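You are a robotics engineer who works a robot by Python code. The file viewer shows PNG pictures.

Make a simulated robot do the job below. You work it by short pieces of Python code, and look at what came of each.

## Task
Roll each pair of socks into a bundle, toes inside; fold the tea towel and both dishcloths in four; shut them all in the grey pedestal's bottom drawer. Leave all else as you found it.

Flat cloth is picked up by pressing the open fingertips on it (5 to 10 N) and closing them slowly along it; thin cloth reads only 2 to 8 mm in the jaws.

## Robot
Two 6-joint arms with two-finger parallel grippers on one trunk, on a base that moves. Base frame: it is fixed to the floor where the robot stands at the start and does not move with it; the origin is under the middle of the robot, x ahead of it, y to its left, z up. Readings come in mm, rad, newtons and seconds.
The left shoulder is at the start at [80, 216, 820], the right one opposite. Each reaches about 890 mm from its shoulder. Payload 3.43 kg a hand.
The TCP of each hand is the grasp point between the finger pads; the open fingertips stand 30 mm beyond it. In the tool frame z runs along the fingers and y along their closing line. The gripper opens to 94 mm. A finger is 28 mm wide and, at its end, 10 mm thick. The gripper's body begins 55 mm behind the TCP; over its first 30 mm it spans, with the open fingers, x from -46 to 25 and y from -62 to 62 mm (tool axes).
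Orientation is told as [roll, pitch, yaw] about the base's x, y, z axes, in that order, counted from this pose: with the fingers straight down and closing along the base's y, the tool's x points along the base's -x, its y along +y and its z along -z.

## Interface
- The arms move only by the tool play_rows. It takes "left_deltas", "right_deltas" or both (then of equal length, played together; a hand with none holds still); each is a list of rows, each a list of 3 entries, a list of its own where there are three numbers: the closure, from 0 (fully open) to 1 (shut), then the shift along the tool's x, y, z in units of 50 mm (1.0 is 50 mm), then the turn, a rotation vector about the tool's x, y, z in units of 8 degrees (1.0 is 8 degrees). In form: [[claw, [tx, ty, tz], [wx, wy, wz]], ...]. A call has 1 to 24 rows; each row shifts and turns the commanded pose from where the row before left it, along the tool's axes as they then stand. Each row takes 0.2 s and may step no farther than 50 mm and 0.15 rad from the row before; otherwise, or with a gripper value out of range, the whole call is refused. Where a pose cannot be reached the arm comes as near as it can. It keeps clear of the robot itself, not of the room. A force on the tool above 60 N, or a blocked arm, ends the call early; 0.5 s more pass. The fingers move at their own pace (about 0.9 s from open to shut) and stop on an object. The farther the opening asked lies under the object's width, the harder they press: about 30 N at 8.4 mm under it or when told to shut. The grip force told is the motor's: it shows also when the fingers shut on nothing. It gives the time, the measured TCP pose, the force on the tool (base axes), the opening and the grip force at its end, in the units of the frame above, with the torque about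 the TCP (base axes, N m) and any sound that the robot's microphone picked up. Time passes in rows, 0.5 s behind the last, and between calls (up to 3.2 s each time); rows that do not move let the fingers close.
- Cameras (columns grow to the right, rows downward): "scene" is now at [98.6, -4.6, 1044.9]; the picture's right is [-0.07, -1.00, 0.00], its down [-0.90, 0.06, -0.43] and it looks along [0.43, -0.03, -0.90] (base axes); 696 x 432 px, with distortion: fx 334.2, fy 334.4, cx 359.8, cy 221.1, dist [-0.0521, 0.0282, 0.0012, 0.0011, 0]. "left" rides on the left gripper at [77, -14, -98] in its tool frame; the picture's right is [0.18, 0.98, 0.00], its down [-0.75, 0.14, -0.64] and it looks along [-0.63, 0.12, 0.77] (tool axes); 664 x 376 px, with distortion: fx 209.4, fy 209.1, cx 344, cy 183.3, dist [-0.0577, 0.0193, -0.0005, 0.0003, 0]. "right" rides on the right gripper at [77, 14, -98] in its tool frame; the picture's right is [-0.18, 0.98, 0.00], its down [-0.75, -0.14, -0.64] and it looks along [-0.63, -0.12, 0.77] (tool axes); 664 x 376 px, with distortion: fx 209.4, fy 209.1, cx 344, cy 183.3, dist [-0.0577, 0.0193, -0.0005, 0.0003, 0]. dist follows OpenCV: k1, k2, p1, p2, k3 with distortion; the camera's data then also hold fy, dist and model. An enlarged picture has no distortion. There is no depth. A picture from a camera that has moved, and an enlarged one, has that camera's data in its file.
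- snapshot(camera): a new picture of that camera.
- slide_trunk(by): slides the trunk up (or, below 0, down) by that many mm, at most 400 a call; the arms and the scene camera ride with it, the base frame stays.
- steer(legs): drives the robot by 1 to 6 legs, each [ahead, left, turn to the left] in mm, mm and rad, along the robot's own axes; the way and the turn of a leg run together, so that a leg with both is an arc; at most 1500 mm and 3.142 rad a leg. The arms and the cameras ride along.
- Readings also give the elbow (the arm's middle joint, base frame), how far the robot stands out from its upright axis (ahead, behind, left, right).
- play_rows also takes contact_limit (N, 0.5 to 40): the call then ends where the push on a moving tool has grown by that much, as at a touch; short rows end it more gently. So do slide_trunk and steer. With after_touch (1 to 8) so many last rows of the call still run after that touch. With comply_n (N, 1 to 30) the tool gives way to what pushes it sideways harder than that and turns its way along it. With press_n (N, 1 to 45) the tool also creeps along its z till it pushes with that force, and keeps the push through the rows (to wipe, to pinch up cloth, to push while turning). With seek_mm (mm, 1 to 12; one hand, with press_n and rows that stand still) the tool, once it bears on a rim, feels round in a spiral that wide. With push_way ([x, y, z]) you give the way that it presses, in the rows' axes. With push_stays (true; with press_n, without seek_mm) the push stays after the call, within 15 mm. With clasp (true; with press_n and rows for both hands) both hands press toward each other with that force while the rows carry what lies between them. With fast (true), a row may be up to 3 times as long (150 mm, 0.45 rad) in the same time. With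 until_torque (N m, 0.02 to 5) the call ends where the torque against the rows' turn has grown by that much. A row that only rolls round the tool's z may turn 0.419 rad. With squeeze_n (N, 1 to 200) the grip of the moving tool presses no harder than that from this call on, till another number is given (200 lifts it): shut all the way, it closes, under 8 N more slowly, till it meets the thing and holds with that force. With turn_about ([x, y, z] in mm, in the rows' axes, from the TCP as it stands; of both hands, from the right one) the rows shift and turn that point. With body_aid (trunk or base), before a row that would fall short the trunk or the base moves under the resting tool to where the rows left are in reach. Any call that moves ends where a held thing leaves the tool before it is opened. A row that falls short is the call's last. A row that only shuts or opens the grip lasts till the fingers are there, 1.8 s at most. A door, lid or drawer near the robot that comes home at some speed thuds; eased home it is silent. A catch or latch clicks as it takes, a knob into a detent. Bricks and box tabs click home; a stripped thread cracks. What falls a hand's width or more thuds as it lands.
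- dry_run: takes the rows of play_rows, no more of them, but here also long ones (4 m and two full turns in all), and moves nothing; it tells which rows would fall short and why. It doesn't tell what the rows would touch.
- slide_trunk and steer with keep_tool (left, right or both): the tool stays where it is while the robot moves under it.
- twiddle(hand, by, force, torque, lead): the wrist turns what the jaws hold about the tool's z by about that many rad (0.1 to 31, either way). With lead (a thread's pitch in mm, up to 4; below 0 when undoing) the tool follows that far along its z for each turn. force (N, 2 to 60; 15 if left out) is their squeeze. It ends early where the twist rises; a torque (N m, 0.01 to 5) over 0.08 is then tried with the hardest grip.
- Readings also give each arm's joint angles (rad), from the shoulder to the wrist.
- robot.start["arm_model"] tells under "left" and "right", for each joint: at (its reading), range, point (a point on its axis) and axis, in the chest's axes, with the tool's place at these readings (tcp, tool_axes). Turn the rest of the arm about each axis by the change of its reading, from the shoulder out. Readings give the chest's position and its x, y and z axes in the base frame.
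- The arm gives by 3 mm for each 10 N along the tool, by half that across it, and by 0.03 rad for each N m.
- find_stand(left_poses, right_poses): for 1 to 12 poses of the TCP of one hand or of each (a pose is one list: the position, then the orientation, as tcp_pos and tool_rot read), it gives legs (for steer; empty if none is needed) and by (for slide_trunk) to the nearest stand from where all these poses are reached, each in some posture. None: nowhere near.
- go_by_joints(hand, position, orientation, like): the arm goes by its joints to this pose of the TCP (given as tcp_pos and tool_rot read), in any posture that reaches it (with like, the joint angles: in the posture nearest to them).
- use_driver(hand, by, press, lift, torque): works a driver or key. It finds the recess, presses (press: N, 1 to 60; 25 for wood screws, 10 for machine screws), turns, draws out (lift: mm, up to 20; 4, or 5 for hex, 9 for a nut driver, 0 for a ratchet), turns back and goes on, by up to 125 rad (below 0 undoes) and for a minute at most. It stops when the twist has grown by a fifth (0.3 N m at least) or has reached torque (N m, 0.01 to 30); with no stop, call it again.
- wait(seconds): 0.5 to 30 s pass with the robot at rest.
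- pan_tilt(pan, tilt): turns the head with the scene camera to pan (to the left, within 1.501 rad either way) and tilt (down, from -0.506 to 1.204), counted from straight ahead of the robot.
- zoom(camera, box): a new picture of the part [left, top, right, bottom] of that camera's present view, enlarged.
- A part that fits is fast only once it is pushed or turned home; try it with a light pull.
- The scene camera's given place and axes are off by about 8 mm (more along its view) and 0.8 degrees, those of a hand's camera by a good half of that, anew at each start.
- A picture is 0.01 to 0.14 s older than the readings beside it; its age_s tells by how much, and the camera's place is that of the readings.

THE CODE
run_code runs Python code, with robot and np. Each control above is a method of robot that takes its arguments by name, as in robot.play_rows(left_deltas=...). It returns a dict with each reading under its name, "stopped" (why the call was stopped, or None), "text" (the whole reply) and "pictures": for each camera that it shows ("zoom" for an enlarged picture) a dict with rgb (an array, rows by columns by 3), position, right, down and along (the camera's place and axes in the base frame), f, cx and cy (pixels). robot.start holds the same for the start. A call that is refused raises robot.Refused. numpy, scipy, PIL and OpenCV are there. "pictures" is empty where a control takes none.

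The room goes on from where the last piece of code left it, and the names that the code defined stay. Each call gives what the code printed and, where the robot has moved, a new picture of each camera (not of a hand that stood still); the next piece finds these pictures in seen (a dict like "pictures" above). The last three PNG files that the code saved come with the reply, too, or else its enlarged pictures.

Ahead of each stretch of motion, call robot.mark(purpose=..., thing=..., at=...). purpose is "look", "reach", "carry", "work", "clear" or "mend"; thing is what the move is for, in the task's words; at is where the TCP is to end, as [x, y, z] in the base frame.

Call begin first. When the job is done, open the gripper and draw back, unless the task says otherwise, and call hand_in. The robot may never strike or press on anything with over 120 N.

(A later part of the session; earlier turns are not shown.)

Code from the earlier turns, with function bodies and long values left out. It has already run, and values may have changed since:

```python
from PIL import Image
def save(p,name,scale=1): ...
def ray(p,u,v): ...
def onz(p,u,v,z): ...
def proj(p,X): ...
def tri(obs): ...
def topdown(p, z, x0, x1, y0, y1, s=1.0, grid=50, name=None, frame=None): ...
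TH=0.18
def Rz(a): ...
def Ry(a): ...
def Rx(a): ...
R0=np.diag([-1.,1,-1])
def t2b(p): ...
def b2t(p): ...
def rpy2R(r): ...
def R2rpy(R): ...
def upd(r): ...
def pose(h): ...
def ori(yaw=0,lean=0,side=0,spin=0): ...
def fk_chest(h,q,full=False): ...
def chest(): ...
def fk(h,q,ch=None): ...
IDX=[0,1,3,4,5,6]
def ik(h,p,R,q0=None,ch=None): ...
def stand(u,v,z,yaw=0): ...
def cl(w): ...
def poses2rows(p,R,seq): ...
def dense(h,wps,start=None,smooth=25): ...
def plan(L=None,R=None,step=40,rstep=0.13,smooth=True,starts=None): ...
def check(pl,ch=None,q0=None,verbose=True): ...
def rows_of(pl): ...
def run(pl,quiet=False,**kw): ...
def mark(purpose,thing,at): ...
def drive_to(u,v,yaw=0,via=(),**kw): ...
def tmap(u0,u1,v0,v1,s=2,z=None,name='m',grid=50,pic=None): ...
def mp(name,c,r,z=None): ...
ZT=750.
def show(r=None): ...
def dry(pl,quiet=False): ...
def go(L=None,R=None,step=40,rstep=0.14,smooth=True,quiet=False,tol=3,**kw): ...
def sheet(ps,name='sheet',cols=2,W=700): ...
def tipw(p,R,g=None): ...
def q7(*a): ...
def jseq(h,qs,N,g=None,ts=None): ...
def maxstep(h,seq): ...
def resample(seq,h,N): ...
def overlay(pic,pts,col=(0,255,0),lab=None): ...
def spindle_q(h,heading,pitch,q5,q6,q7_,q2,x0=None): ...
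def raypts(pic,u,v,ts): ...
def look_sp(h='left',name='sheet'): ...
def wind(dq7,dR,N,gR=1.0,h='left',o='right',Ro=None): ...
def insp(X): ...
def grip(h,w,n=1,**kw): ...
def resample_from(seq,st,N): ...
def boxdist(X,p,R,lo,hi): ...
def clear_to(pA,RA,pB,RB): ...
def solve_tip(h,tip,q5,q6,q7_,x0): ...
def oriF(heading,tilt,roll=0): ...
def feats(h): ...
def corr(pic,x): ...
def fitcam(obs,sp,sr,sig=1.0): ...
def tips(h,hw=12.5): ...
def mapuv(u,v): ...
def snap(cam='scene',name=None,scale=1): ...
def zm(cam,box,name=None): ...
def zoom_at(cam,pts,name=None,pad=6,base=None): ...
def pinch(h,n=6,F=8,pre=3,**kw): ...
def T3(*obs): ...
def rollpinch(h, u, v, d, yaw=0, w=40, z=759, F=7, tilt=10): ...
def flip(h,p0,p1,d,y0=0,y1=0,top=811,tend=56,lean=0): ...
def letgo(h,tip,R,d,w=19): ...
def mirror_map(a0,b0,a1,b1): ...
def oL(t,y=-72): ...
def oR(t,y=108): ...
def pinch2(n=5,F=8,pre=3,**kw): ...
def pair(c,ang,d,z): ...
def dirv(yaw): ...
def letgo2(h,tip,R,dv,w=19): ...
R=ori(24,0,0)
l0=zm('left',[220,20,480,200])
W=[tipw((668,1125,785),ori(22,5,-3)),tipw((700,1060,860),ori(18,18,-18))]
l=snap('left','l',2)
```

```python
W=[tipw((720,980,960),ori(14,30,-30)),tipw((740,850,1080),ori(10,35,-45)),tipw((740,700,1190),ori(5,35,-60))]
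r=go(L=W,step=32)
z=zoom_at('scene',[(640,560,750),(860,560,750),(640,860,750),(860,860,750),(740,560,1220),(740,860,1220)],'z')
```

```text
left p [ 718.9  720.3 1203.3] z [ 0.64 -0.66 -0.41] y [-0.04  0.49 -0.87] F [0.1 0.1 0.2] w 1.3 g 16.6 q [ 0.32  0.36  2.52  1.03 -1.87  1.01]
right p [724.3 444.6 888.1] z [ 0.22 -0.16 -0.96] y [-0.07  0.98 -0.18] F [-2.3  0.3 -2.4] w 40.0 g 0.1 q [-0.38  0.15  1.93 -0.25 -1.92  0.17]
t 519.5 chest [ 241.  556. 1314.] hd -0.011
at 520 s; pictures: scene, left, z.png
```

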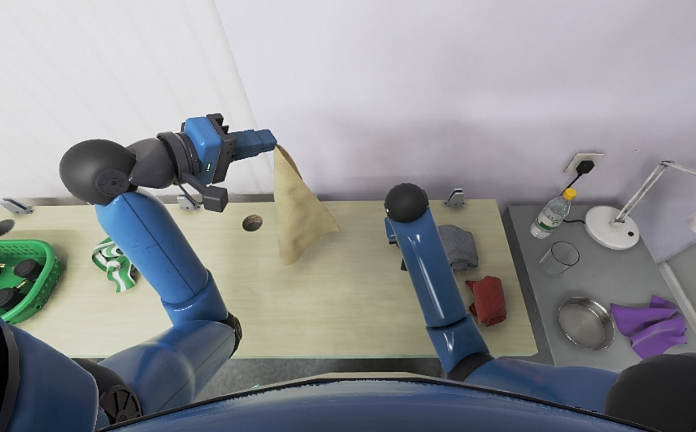

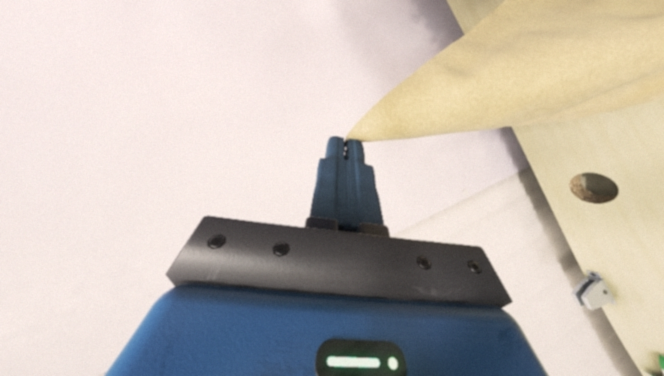

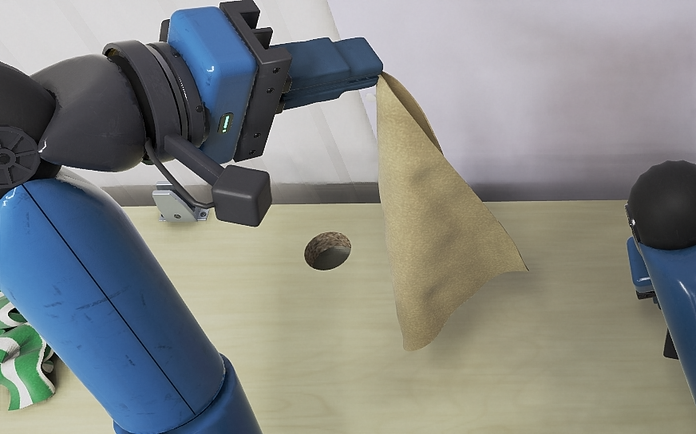

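```python
z=zoom_at('scene',[(640,560,750),(860,560,750),(640,800,750),(860,800,750),(740,600,1220),(740,760,1220)],'z')
l=snap('left'); rr=snap('right')
sheet([l,rr],'l')
```

```text
cell 664 376 [(664, 376), (664, 376)]
at 524 s; pictures: z.png, l.png
```

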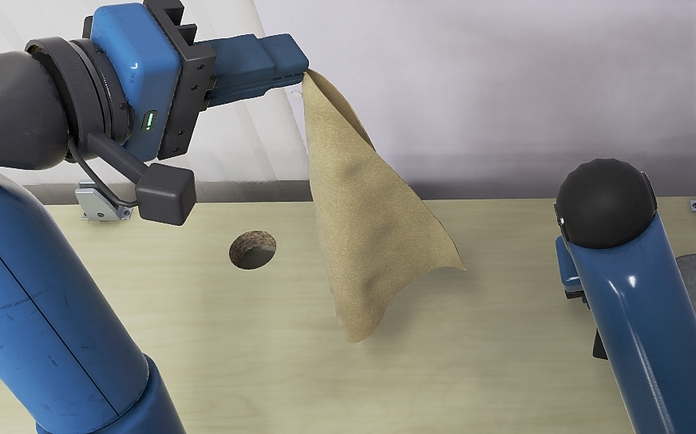

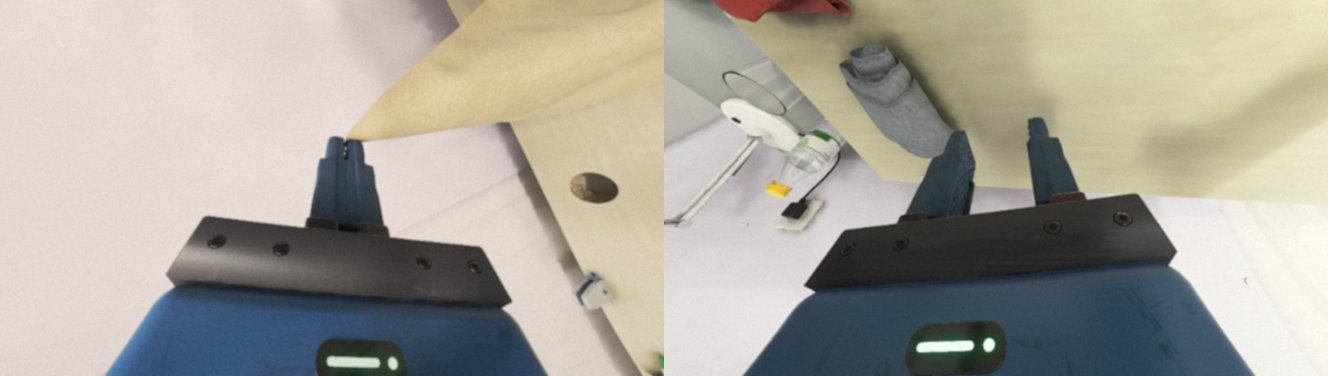

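```python
def tips(h):
    p,R=pose(h); return p+30*R[:,2]
H=tips('left'); print(H)
for zz in (980,950,920,890,860,830,800):
    P=b2t(onz(z,466,269,zz)); Q=b2t(onz(z,356,342,zz)); print(zz,P.round(),round(np.linalg.norm(P-H)),Q.round(),round(np.linalg.norm(Q-H)))
W=[tipw((720,470,900),ori(45,45,0),cl(40)),tipw((725,520,925),ori(80,72,0),cl(40))]
pl=plan(R=W+[tipw((730,625,920),ori(80,75,0),cl(40))],step=30); check(pl); print(dry(pl,True)[:300])
```

```text
[ 737.932  700.613 1191.142]
980 [690. 591. 980.] 243 [620. 683. 980.] 243
950 [708. 593. 950.] 266 [635. 689. 950.] 262
920 [727. 594. 920.] 291 [650. 696. 920.] 285
890 [745. 596. 890.] 319 [665. 703. 890.] 310
860 [764. 598. 860.] 348 [679. 709. 860.] 336
830 [782. 600. 830.] 378 [694. 716. 830.] 364
800 [801. 602. 800.] 408 [709. 722. 800.] 393
right 17 rows; max err 0.0 at 7 min [-0.36 -0.13  1.71 -0.19 -1.85 -1.3 ] max [ 0.09  0.1   2.2   1.25 -1.3   0.09] end [-0.17  0.06  1.71  1.24 -1.3  -1.28]
every row is in reach
at 524 s; pictures: scene
```

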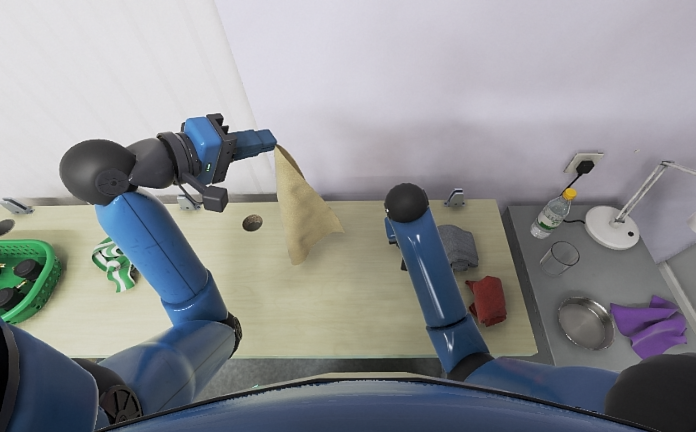

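```python
mark('reach','beige dishcloth',(720,500,934))
r=go(R=[tipw((720,470,895),ori(45,45,0),cl(40)),tipw((725,530,925),ori(80,72,0),cl(40))],step=30)
z=zoom_at('scene',[(640,500,850),(820,500,850),(640,780,850),(820,780,850),(740,700,1100)],'z')
rr=snap('right','r',2)
```

```text
left p [ 719.4  720.3 1203. ] z [ 0.64 -0.66 -0.41] y [-0.04  0.5  -0.87] F [ 0.2  0.7 -0.3] w 1.3 g 16.4 q [ 0.32  0.36  2.52  1.03 -1.87  1.01]
right p [720.3 501.  933.6] z [ 0.17  0.94 -0.3 ] y [-0.98  0.18 -0.  ] F [ 0.1 -1.8  0.5] w 40.0 g 0.0 q [ 0.08  0.04  1.78  1.25 -1.56 -1.31]
t 527.5 chest [ 242.  556. 1314.] hd -0.011
at 528 s; pictures: scene, right, z.png, r.png
```

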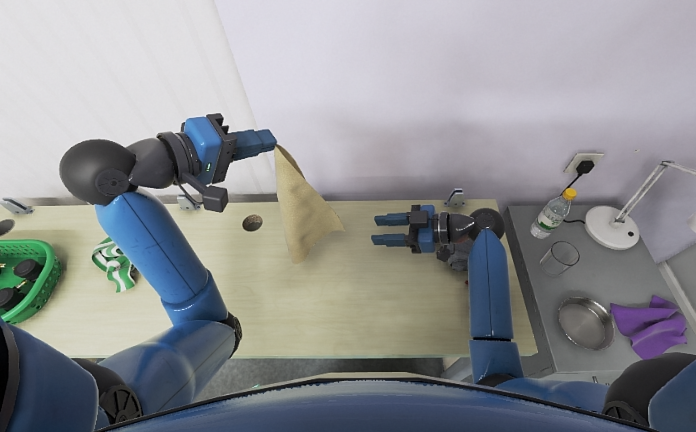

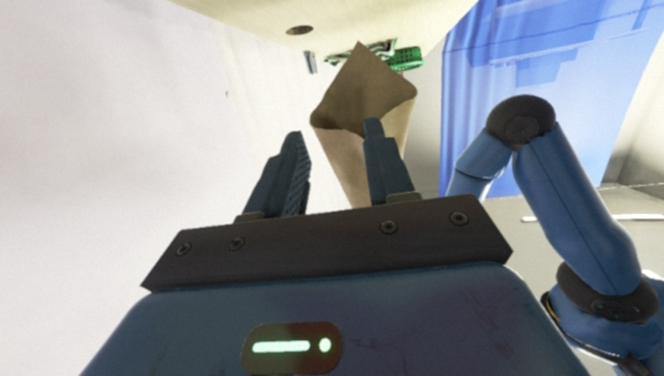

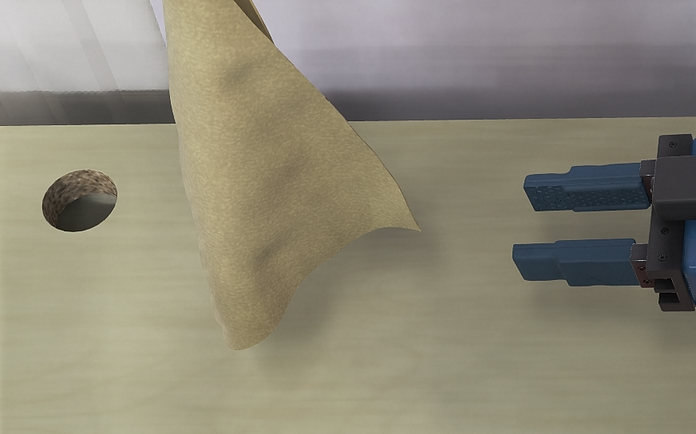

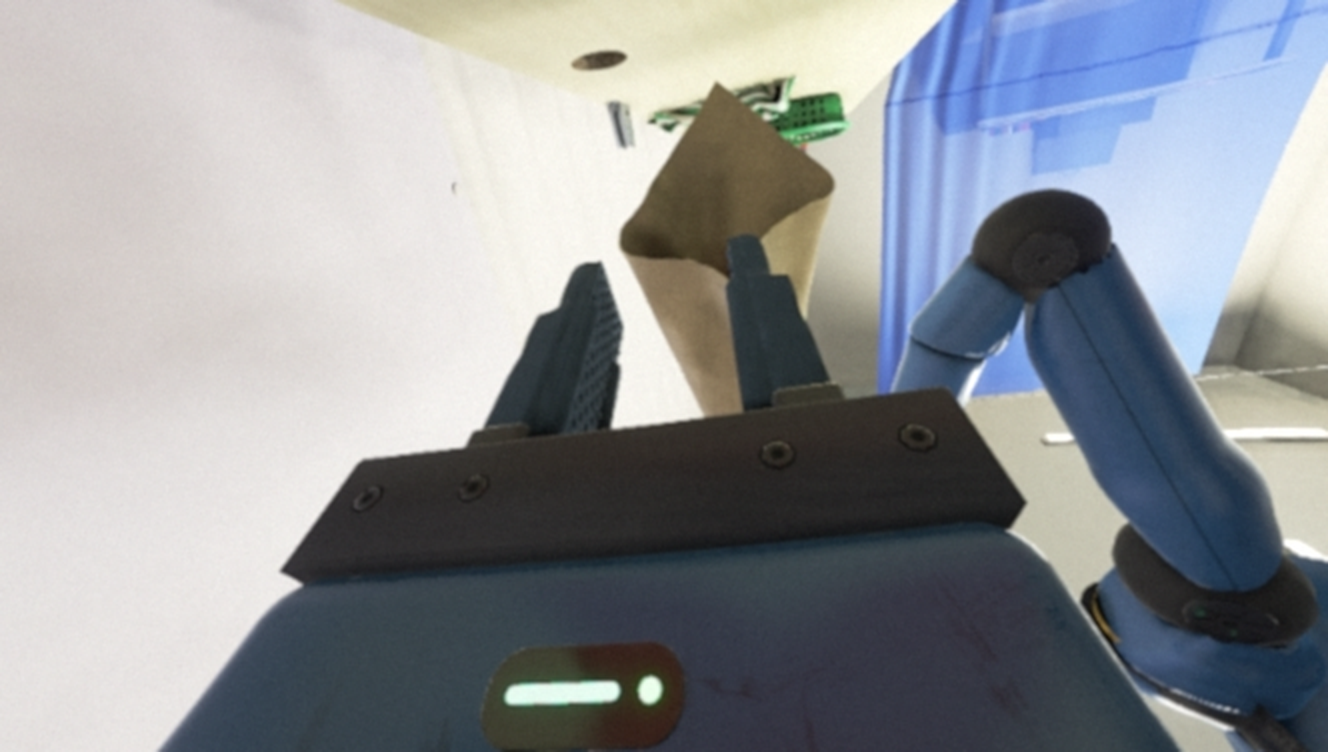

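```python
rr=zm('right',[290,30,440,215],'r')
z=zoom_at('scene',[(660,560,880),(800,560,880),(660,760,880),(800,760,880),(740,700,1050)],'z')
print(rr['rgb'].shape,z['rgb'].shape)
```

```text
(377, 664, 3) (434, 696, 3)
at 528 s; pictures: r.png, z.png
```

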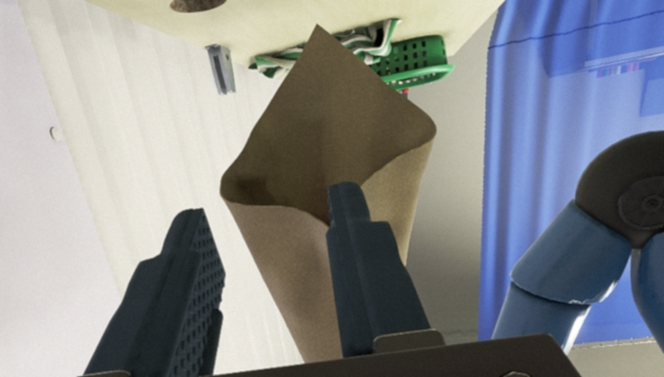

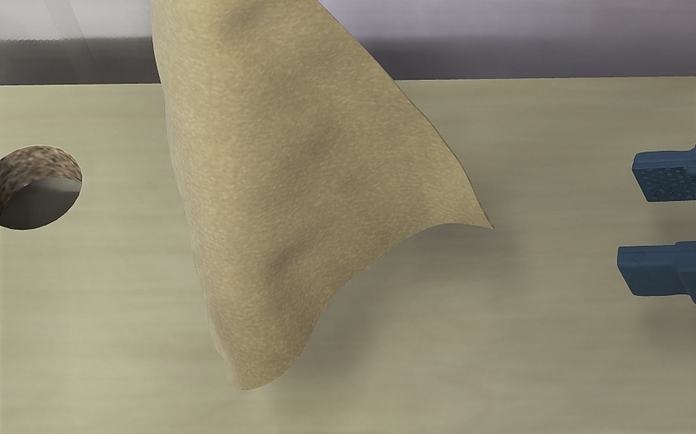

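```python
from PIL import ImageDraw
def draw(p,pts,name='o',labels=None,s=2):
    im=Image.fromarray(np.asarray(p['rgb']).astype(np.uint8)); im=im.resize((im.width*s,im.height*s),Image.BICUBIC); d=ImageDraw.Draw(im)
    uv=proj(p,t2b(np.array(pts,float)))
    for i,(x,y) in enumerate(uv):
        x=(x+.5)*s; y=(y+.5)*s
        d.ellipse([x-3,y-3,x+3,y+3],outline=(255,0,0)); d.text((x+5,y-5),str(labels[i] if labels is not None else i),fill=(255,0,0))
    im.save(name+'.png')
zs=[980,960,940,920,900,880,860]
P=[b2t(onz(z,494,228,zz)) for zz in zs]; print(np.round(P))
draw(rr,P,'o',zs)
for zz in (760,780,800,820): print(b2t(onz(rr,318,24,zz)).round(), np.linalg.norm(b2t(onz(rr,318,24,zz))-H))
```

```text
[[690. 589. 980.]
 [702. 590. 960.]
 [715. 591. 940.]
 [727. 593. 920.]
 [739. 594. 900.]
 [752. 595. 880.]
 [764. 596. 860.]]
[ 773. 1060.  760.] 562.215150231124
[760. 964. 780.] 488.7522670203372
[747. 868. 800.] 425.62106339802494
[734. 772. 820.] 378.0336075285436
at 528 s; pictures: o.png
```

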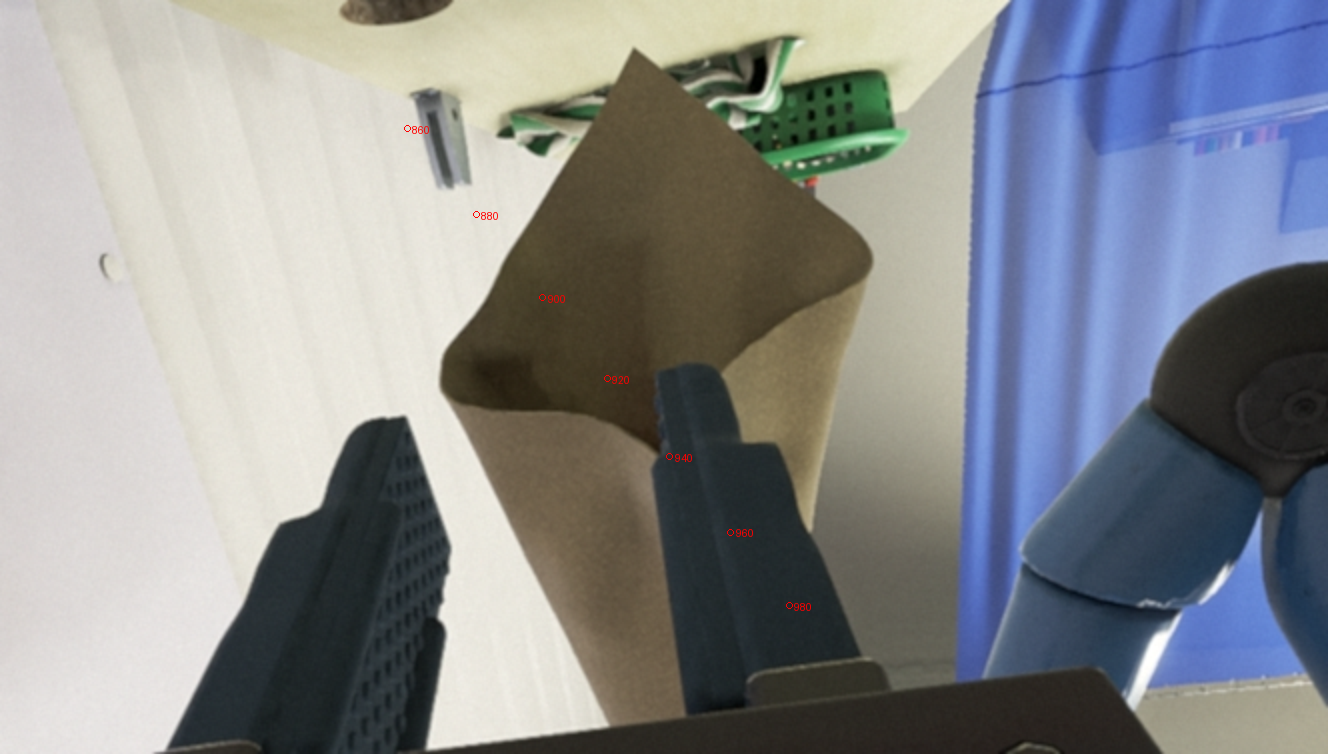

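```python
r=go(R=[tipw((700,556,962),ori(80,74,0),cl(40))],step=20)
rr=zm('right',[270,30,420,215],'r')
z=zoom_at('scene',[(660,540,920),(780,540,920),(660,700,920),(780,700,920),(740,680,1050)],'z')
```

```text
left p [ 718.9  720.4 1203.1] z [ 0.64 -0.66 -0.41] y [-0.04  0.5  -0.87] F [-0.3 -0.5 -0.2] w 1.3 g 16.2 q [ 0.32  0.36  2.52  1.03 -1.86  1.01]
right p [694.8 528.2 971.1] z [ 0.16  0.95 -0.28] y [-0.99  0.17  0.  ] F [-0.1 -0.6  0.2] w 40.0 g 0.0 q [ 0.   -0.01  1.95  1.25 -1.53 -1.18]
t 528.6 chest [ 241.  556. 1314.] hd -0.011
at 529 s; pictures: scene, right, r.png, z.png
```

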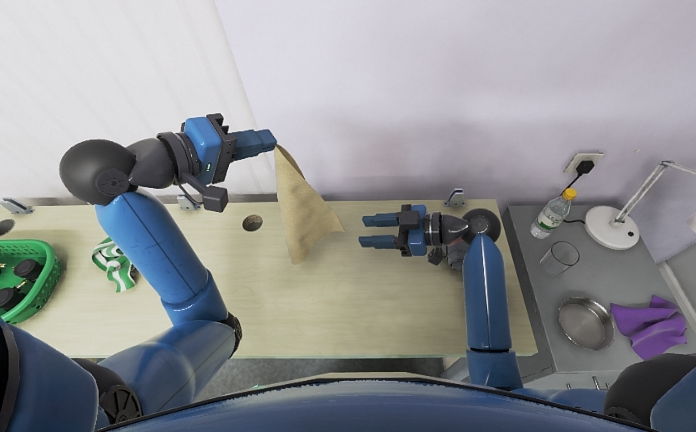

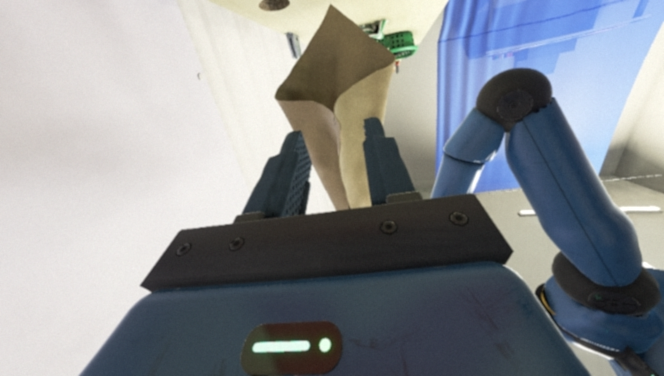

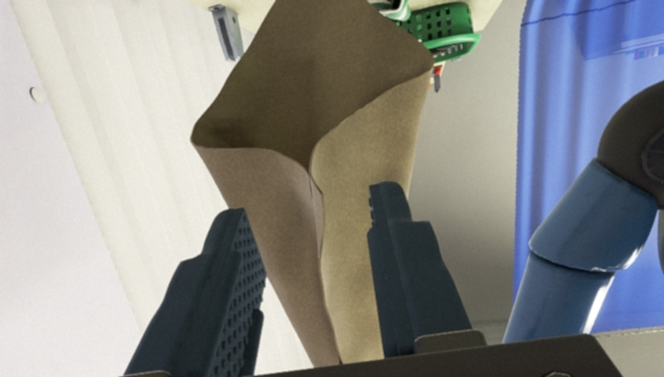

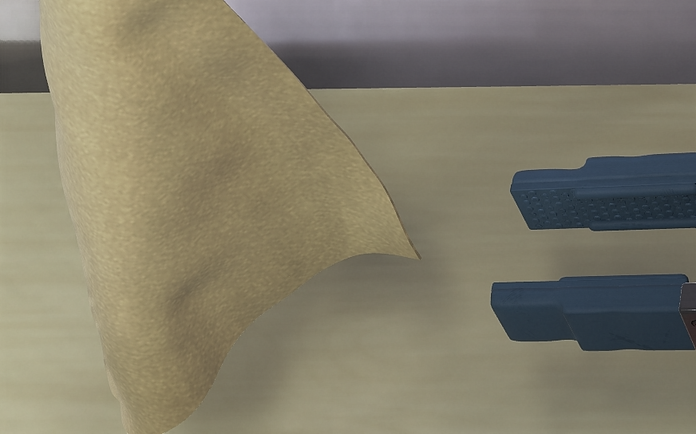

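```python
r2=zm('right',[305,85,365,145],'r')
z2=zoom_at('scene',[(690,570,950),(740,570,950),(690,650,950),(740,650,950),(720,620,1000)],'z',pad=2)
zs=[970,960,950,940,930]
P=[b2t(onz(z,420,259,zz)) for zz in zs]; print(np.round(P),[round(np.linalg.norm(p-H)) for p in P])
draw(r2,P,'o',zs)
```

```text
[[694. 591. 970.]
 [700. 591. 960.]
 [706. 592. 950.]
 [712. 592. 940.]
 [719. 593. 930.]] [251, 258, 266, 275, 283]
at 529 s; pictures: r.png, z.png, o.png
```

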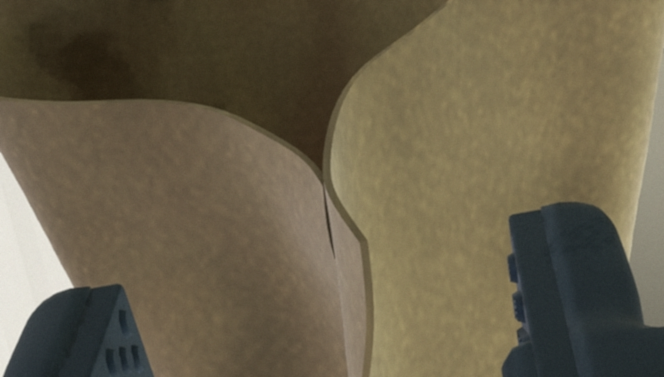

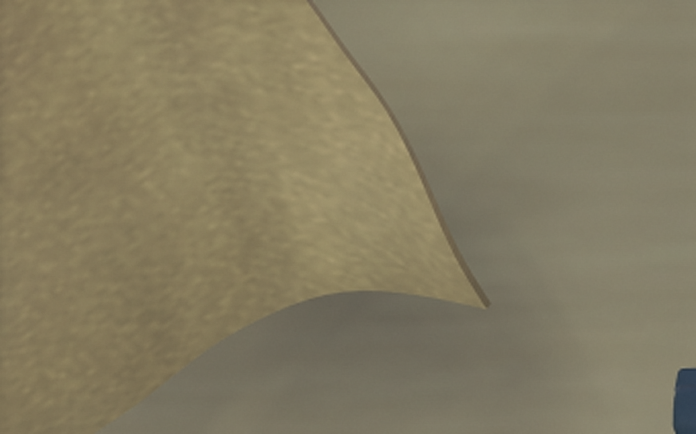

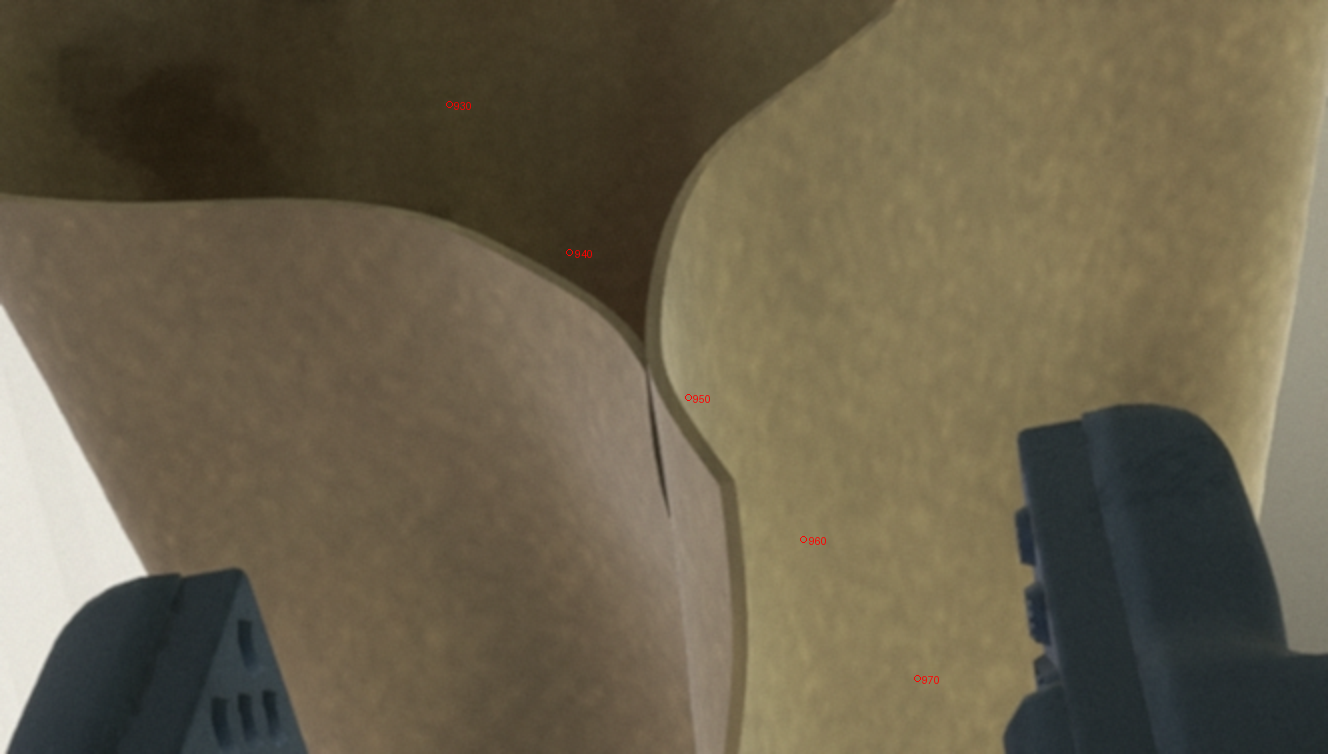

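```python
X=T3((z2,488,305),(r2,363,242)); C=b2t(X[0]); print(C,X[1],np.linalg.norm(C-H))
def raypts_v(p,uv,vs):
    o,d=ray(p,*uv); o=b2t(o); d=b2t(d)
    return [o+d*(v-o[1])/d[1] for v in vs]
vs=[595,605,615,625,635,645]
P=raypts_v(r2,(325,184),vs)+raypts_v(r2,(347,370),vs); print(np.round(P))
draw(z2,P,'o',vs+vs,s=1)
```

```text
[703.946 591.095 955.363] [0.7, 0.7] 262.18594116219913
[[709. 595. 948.]
 [712. 605. 949.]
 [715. 615. 950.]
 [718. 625. 951.]
 [721. 635. 951.]
 [724. 645. 952.]
 [711. 595. 973.]
 [714. 605. 975.]
 [717. 615. 978.]
 [720. 625. 980.]
 [724. 635. 982.]
 [727. 645. 984.]]
at 529 s; pictures: o.png
```

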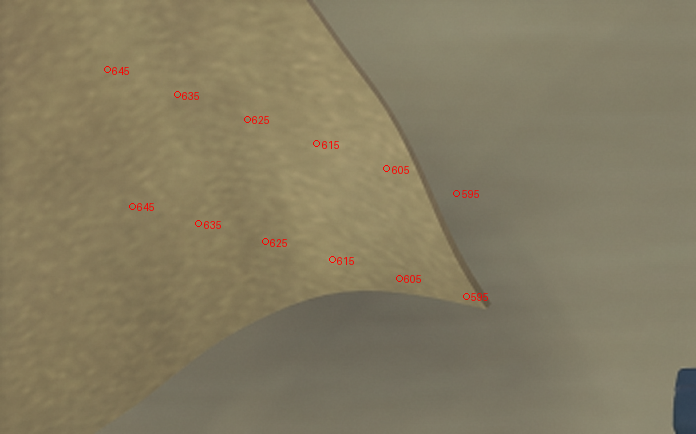

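```python
R=ori(74,78,0)
mark('reach','beige dishcloth',(699,574,964))
r=go(R=[tipw((700,580,961),R,cl(22)),tipw((706.5,602,957.5),R,cl(20))],step=12,quiet=True)
a0=zoom_at('scene',[(680,560,950),(750,560,950),(680,660,950),(750,660,950),(720,620,1000)],pad=2)
r=go(R=[tipw((706.5,602,957.5),R,cl(10)),tipw((706.5,602,957.5),R,1.0),tipw((706.5,602,957.5),R,1.0),tipw((706.5,602,957.5),R,1.0)],step=12,smooth=False)
a1=zoom_at('scene',[(680,560,950),(750,560,950),(680,660,950),(750,660,950),(720,620,1000)],pad=2)
sheet([a0,a1,zm('right',[280,70,400,170])],'l')
```

```text
left p [ 718.7  720.6 1202.9] z [ 0.64 -0.66 -0.41] y [-0.04  0.5  -0.87] F [-0.1 -0.4  0.1] w 1.3 g 16.1 q [ 0.32  0.36  2.52  1.03 -1.87  1.01]
right p [698.7 573.3 963.3] z [ 0.27  0.94 -0.21] y [-0.96  0.27  0.  ] F [-0.4 -1.8 -1.1] w 1.8 g 30.1 q [-0.13 -0.07  1.93  1.24 -1.26 -1.18]
t 530.4 chest [ 241.  556. 1314.] hd -0.011
cell 696 434 [(696, 434), (696, 434), (664, 377)]
at 531 s; pictures: scene, right, l.png
```

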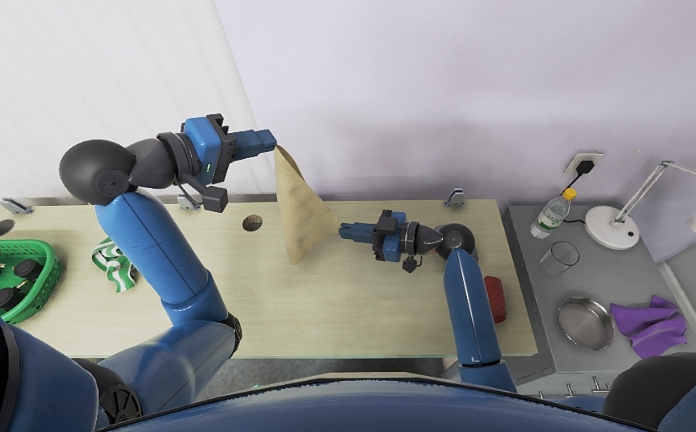

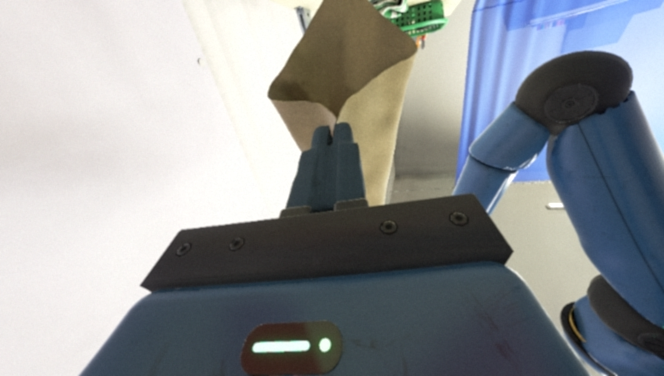

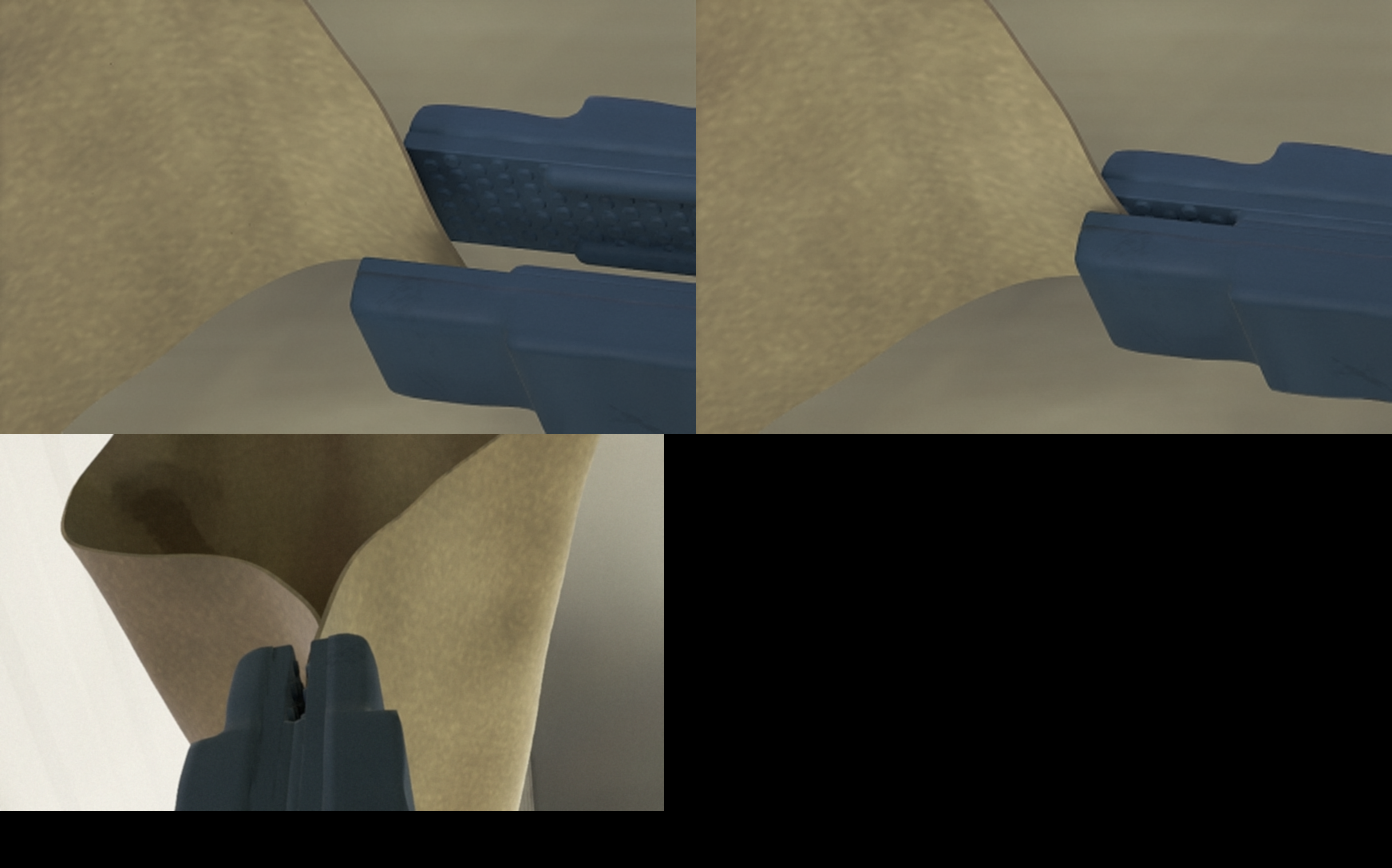

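```python
def frame(phi):
    s,c_=np.sin(np.radians(phi)),np.cos(np.radians(phi))
    return np.array([s,c_,0.]),np.array([-c_,s,0.])
e1,m1=frame(35); N=np.array([750,540,0.]); D=248
def two(c,z,d=None,e=None):
    d=D if d is None else d; e=e1 if e is None else e
    return c+e*d/2+[0,0,z], c-e*d/2+[0,0,z]
a,b=two(N-30*m1,1055)
WL=[tipw((785,672,1135),ori(2,36,-52)),tipw(a,ori(0,36,-42))]
WR=[tipw((695,490,995),ori(66,62,-14)),tipw(b,ori(58,40,-36))]
print(np.linalg.norm(np.array((785,672,1135))-(695,490,995)))
mark('work','beige dishcloth',tuple(WL[-1][0]))
r=go(WL,WR,step=18)
z=zoom_at('scene',[(660,360,750),(900,360,750),(660,720,750),(900,720,750),(700,380,1080),(850,680,1080)],'z')
sheet([snap('left'),snap('right')],'l')
```

```text
246.62522174343806
STOPPED: stopped in row 4 (left hand): the held thing left the tool; the commanded pose is now the measured one
  | stopped in row 4 (left hand): the held thing left the tool; the commanded pose is now the measured one
left p [ 761.7  803.5 1136. ] z [ 0.63 -0.66 -0.41] y [-0.04  0.5  -0.87] F [-2.7  1.6  1.7] w 0.0 g 6.1 q [ 0.51  0.3   2.24  1.12 -1.77  0.66]
right p [629.8 512.7 995.2] z [ 0.27  0.94 -0.21] y [-0.96  0.27  0.  ] F [ 0.7 -1.9 -3.9] w 1.8 g 30.1 q [ 0.07 -0.24  2.2   1.3  -1.47 -1.15]
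t 536.1 chest [ 241.  556. 1314.] hd -0.011
cell 664 376 [(664, 376), (664, 376)]
at 537 s; pictures: scene, right, left, z.png, l.png
```

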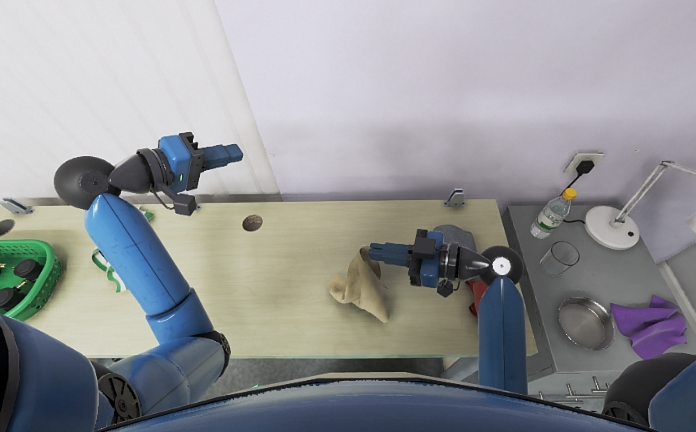

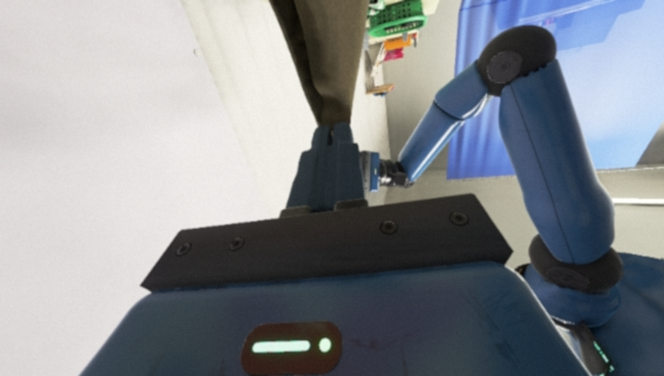

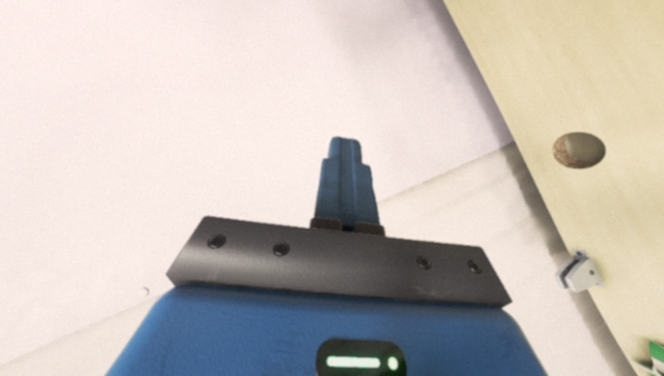

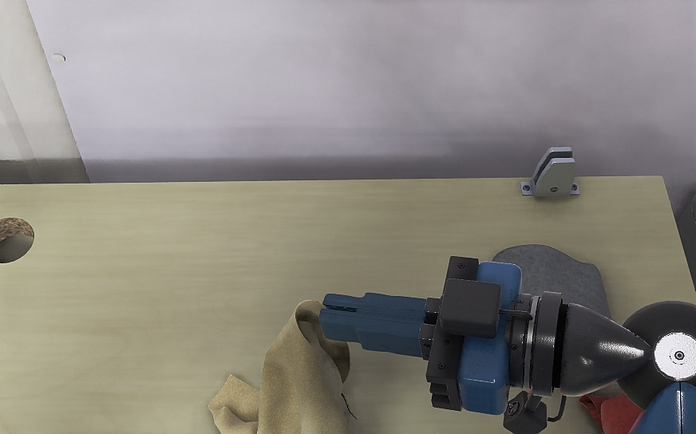

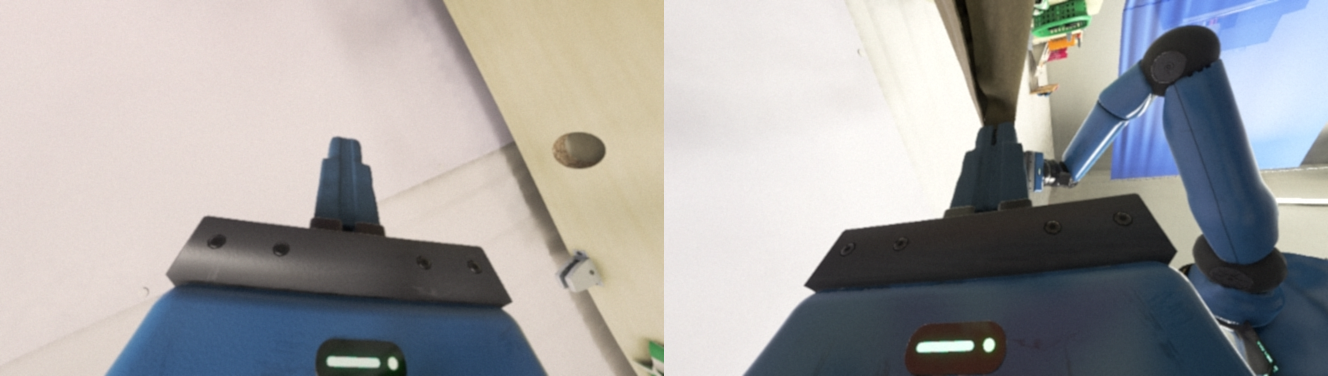

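```python
import types
used={}
for k,f in list(globals().items()):
    if isinstance(f,types.FunctionType):
        def names(c):
            s=set(c.co_names)
            for k2 in c.co_consts:
                if isinstance(k2,types.CodeType): s|=names(k2)
            return s
        for nm in names(f.__code__):
            if nm in globals() and not callable(globals()[nm]) and not isinstance(globals()[nm],types.ModuleType): used.setdefault(nm,[]).append(k)
for k,v in used.items(): print(k,type(globals()[k]).__name__,v if len(v)<8 else len(v), repr(globals()[k])[:50].replace('\n',' '))
```

```text
PICS dict ['save', 'tmap'] {'s0': {'position': array([  98.6,   -4.6, 1044.9]
TH float ['t2b', 'b2t', 'pose', 'chest', 'show', 'drive_to'] 0.18
R0 ndarray ['rpy2R', 'R2rpy', 'ori'] array([[-1.,  0.,  0.],        [ 0.,  1.,  0.],   
ST dict 10 {'stopped': 'stopped in row 4 (left hand): the hel
D int 9 248
AM dict ['fk_chest', 'ik'] {'left': {'at': [-0.49759, -0.24312, 0.0, 2.20959,
IDX list ['ik', 'show', 'check', 'q7'] [0, 1, 3, 4, 5, 6]
KNOWN set ['show'] {'right_elbow', 'left_grip_width', 'left_joint ang
GR dict ['dense', 'run', 'pinch', 'jseq', 'grip', 'pinch2'] {'left': 1.0, 'right': 1.0}
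robot Robot 9 <__main__.Robot object at 0x7f615e5bc980>
CAL dict ['snap', 'zm'] {'left': array([ 0.082, -2.042,  3.463,  0.001, -0
ZT float ['tmap'] 750.0
MAPS dict ['tmap', 'mp'] {'m0': (1000, 1500, 1, 745.0, array([[[221, 220, 2
pL ndarray ['insp'] array([810.685, 571.903, 814.8  ])
RL ndarray ['insp'] array([[ 0.186,  0.591,  0.785],        [ 0.983, -
sp dict ['mapuv'] {'position': array([ 203.3,  427.3, 1664.6]), 'rig
e1 ndarray ['two'] array([0.574, 0.819, 0.   ])
at 537 s; pictures: none, as the robot has not moved
```

```python
print(used['D'])
D=np.pi/180
print(ori(74,78,0)[:,2].round(2), ori(5,35,-60)[:,2].round(2))
_go=go
def go(L=None,R=None,**kw):
    assert abs(D-np.pi/180)<1e-12 and TH==0.18 and ZT==750.0 and R0.shape==(3,3) and IDX==[0,1,3,4,5,6]
    r=_go(L,R,**kw)
    for h,W_ in (('left',L),('right',R)):
        if W_ and not r.get('stopped'):
            err=np.linalg.norm(pose(h)[0]-W_[-1][0])
            if err>8 and 'press_n' not in kw and 'contact_limit' not in kw: print('!! off by',h,err)
    return r
def two(c,z,d,e):
    return c+e*d/2+[0,0,z], c-e*d/2+[0,0,z]
print(tips('right'))
z=zoom_at('scene',[(540,470,750),(740,470,750),(540,680,750),(740,680,750),(640,540,1000)],'z')
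rr=snap('right','r',2)
```

```text
['ori', 'stand', 'poses2rows', 'drive_to', 'maxstep', 'spindle_q', 'oriF', 'fitcam', 'two']
[ 0.27  0.94 -0.21] [ 0.63 -0.66 -0.41]
[637.817 540.967 989.011]
at 540 s; pictures: z.png, r.png
```

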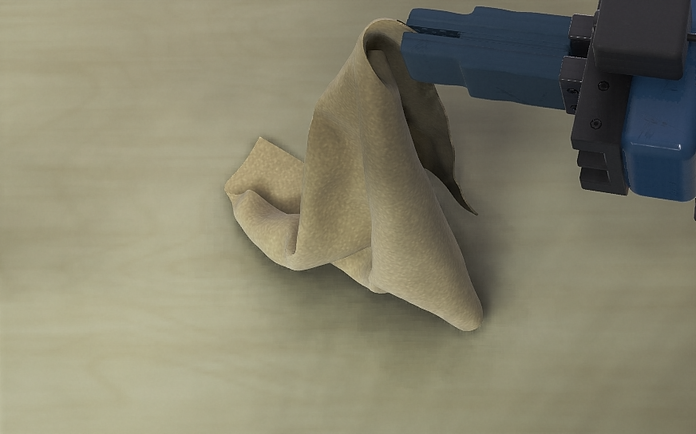

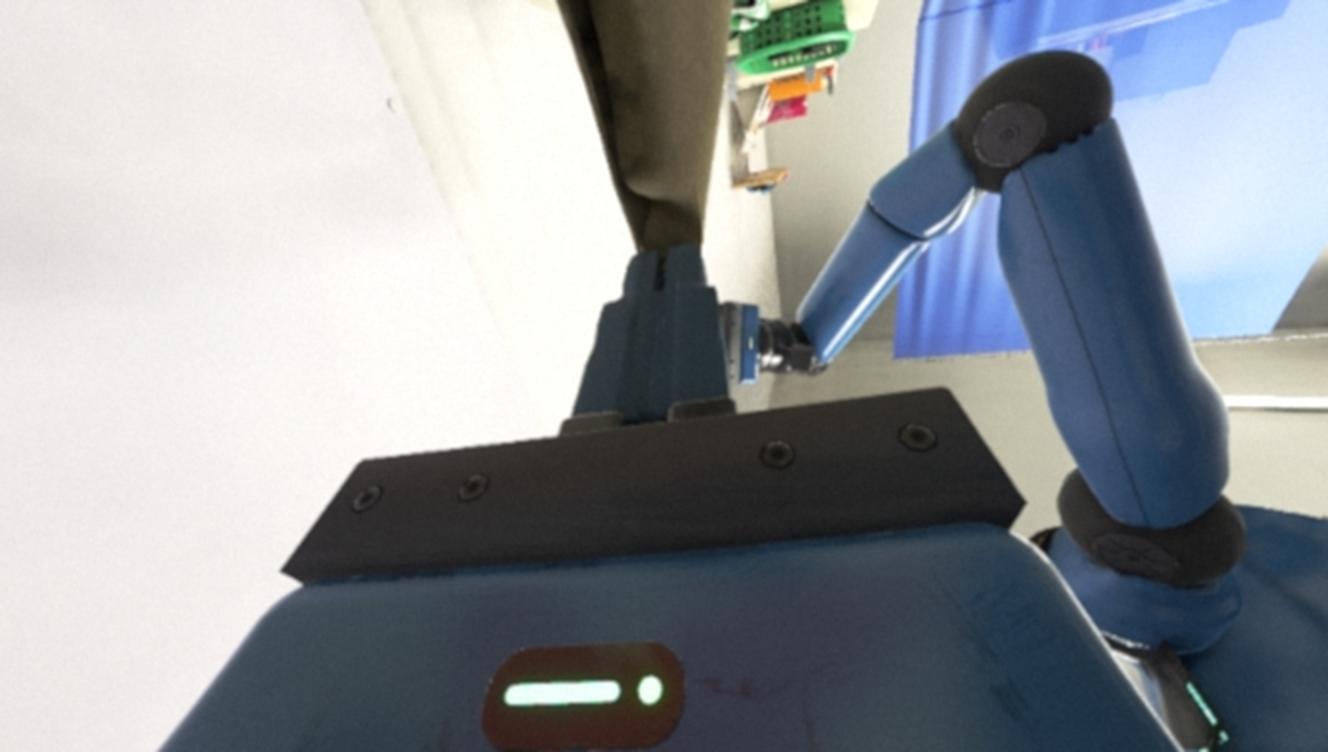

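```python
mark('mend','beige dishcloth',(720,500,1165))
WR=[tipw((690,535,1060),ori(66,72,-8)),tipw((730,525,1160),ori(58,72,-12))]
WL=[tipw((780,780,1040),ori(-35,45,-25),cl(20)),tipw((745,730,945),ori(-75,70,0),cl(30))]
r=go(WL,WR,step=22)
z=zoom_at('scene',[(640,420,750),(860,420,750),(640,700,750),(860,700,750),(730,480,1200),(730,620,1200)],'z')
l=snap('left','l',2)
```

```text
left p [737.5 757.5 954.9] z [ 0.25 -0.91 -0.34] y [0.97 0.26 0.  ] F [-4.3  2.5  1.7] w 30.0 g 0.0 q [ 0.45  0.15  1.74  1.29 -1.84 -1.33]
right p [ 713.1  501.4 1169.8] z [ 0.56  0.77 -0.3 ] y [-0.83  0.52 -0.21] F [-0.3  0.8 -1.4] w 1.8 g 30.5 q [-0.02  0.18  2.49  0.87 -1.58 -0.59]
t 543.4 chest [ 241.  556. 1314.] hd -0.011
at 544 s; pictures: scene, right, left, z.png, l.png
```

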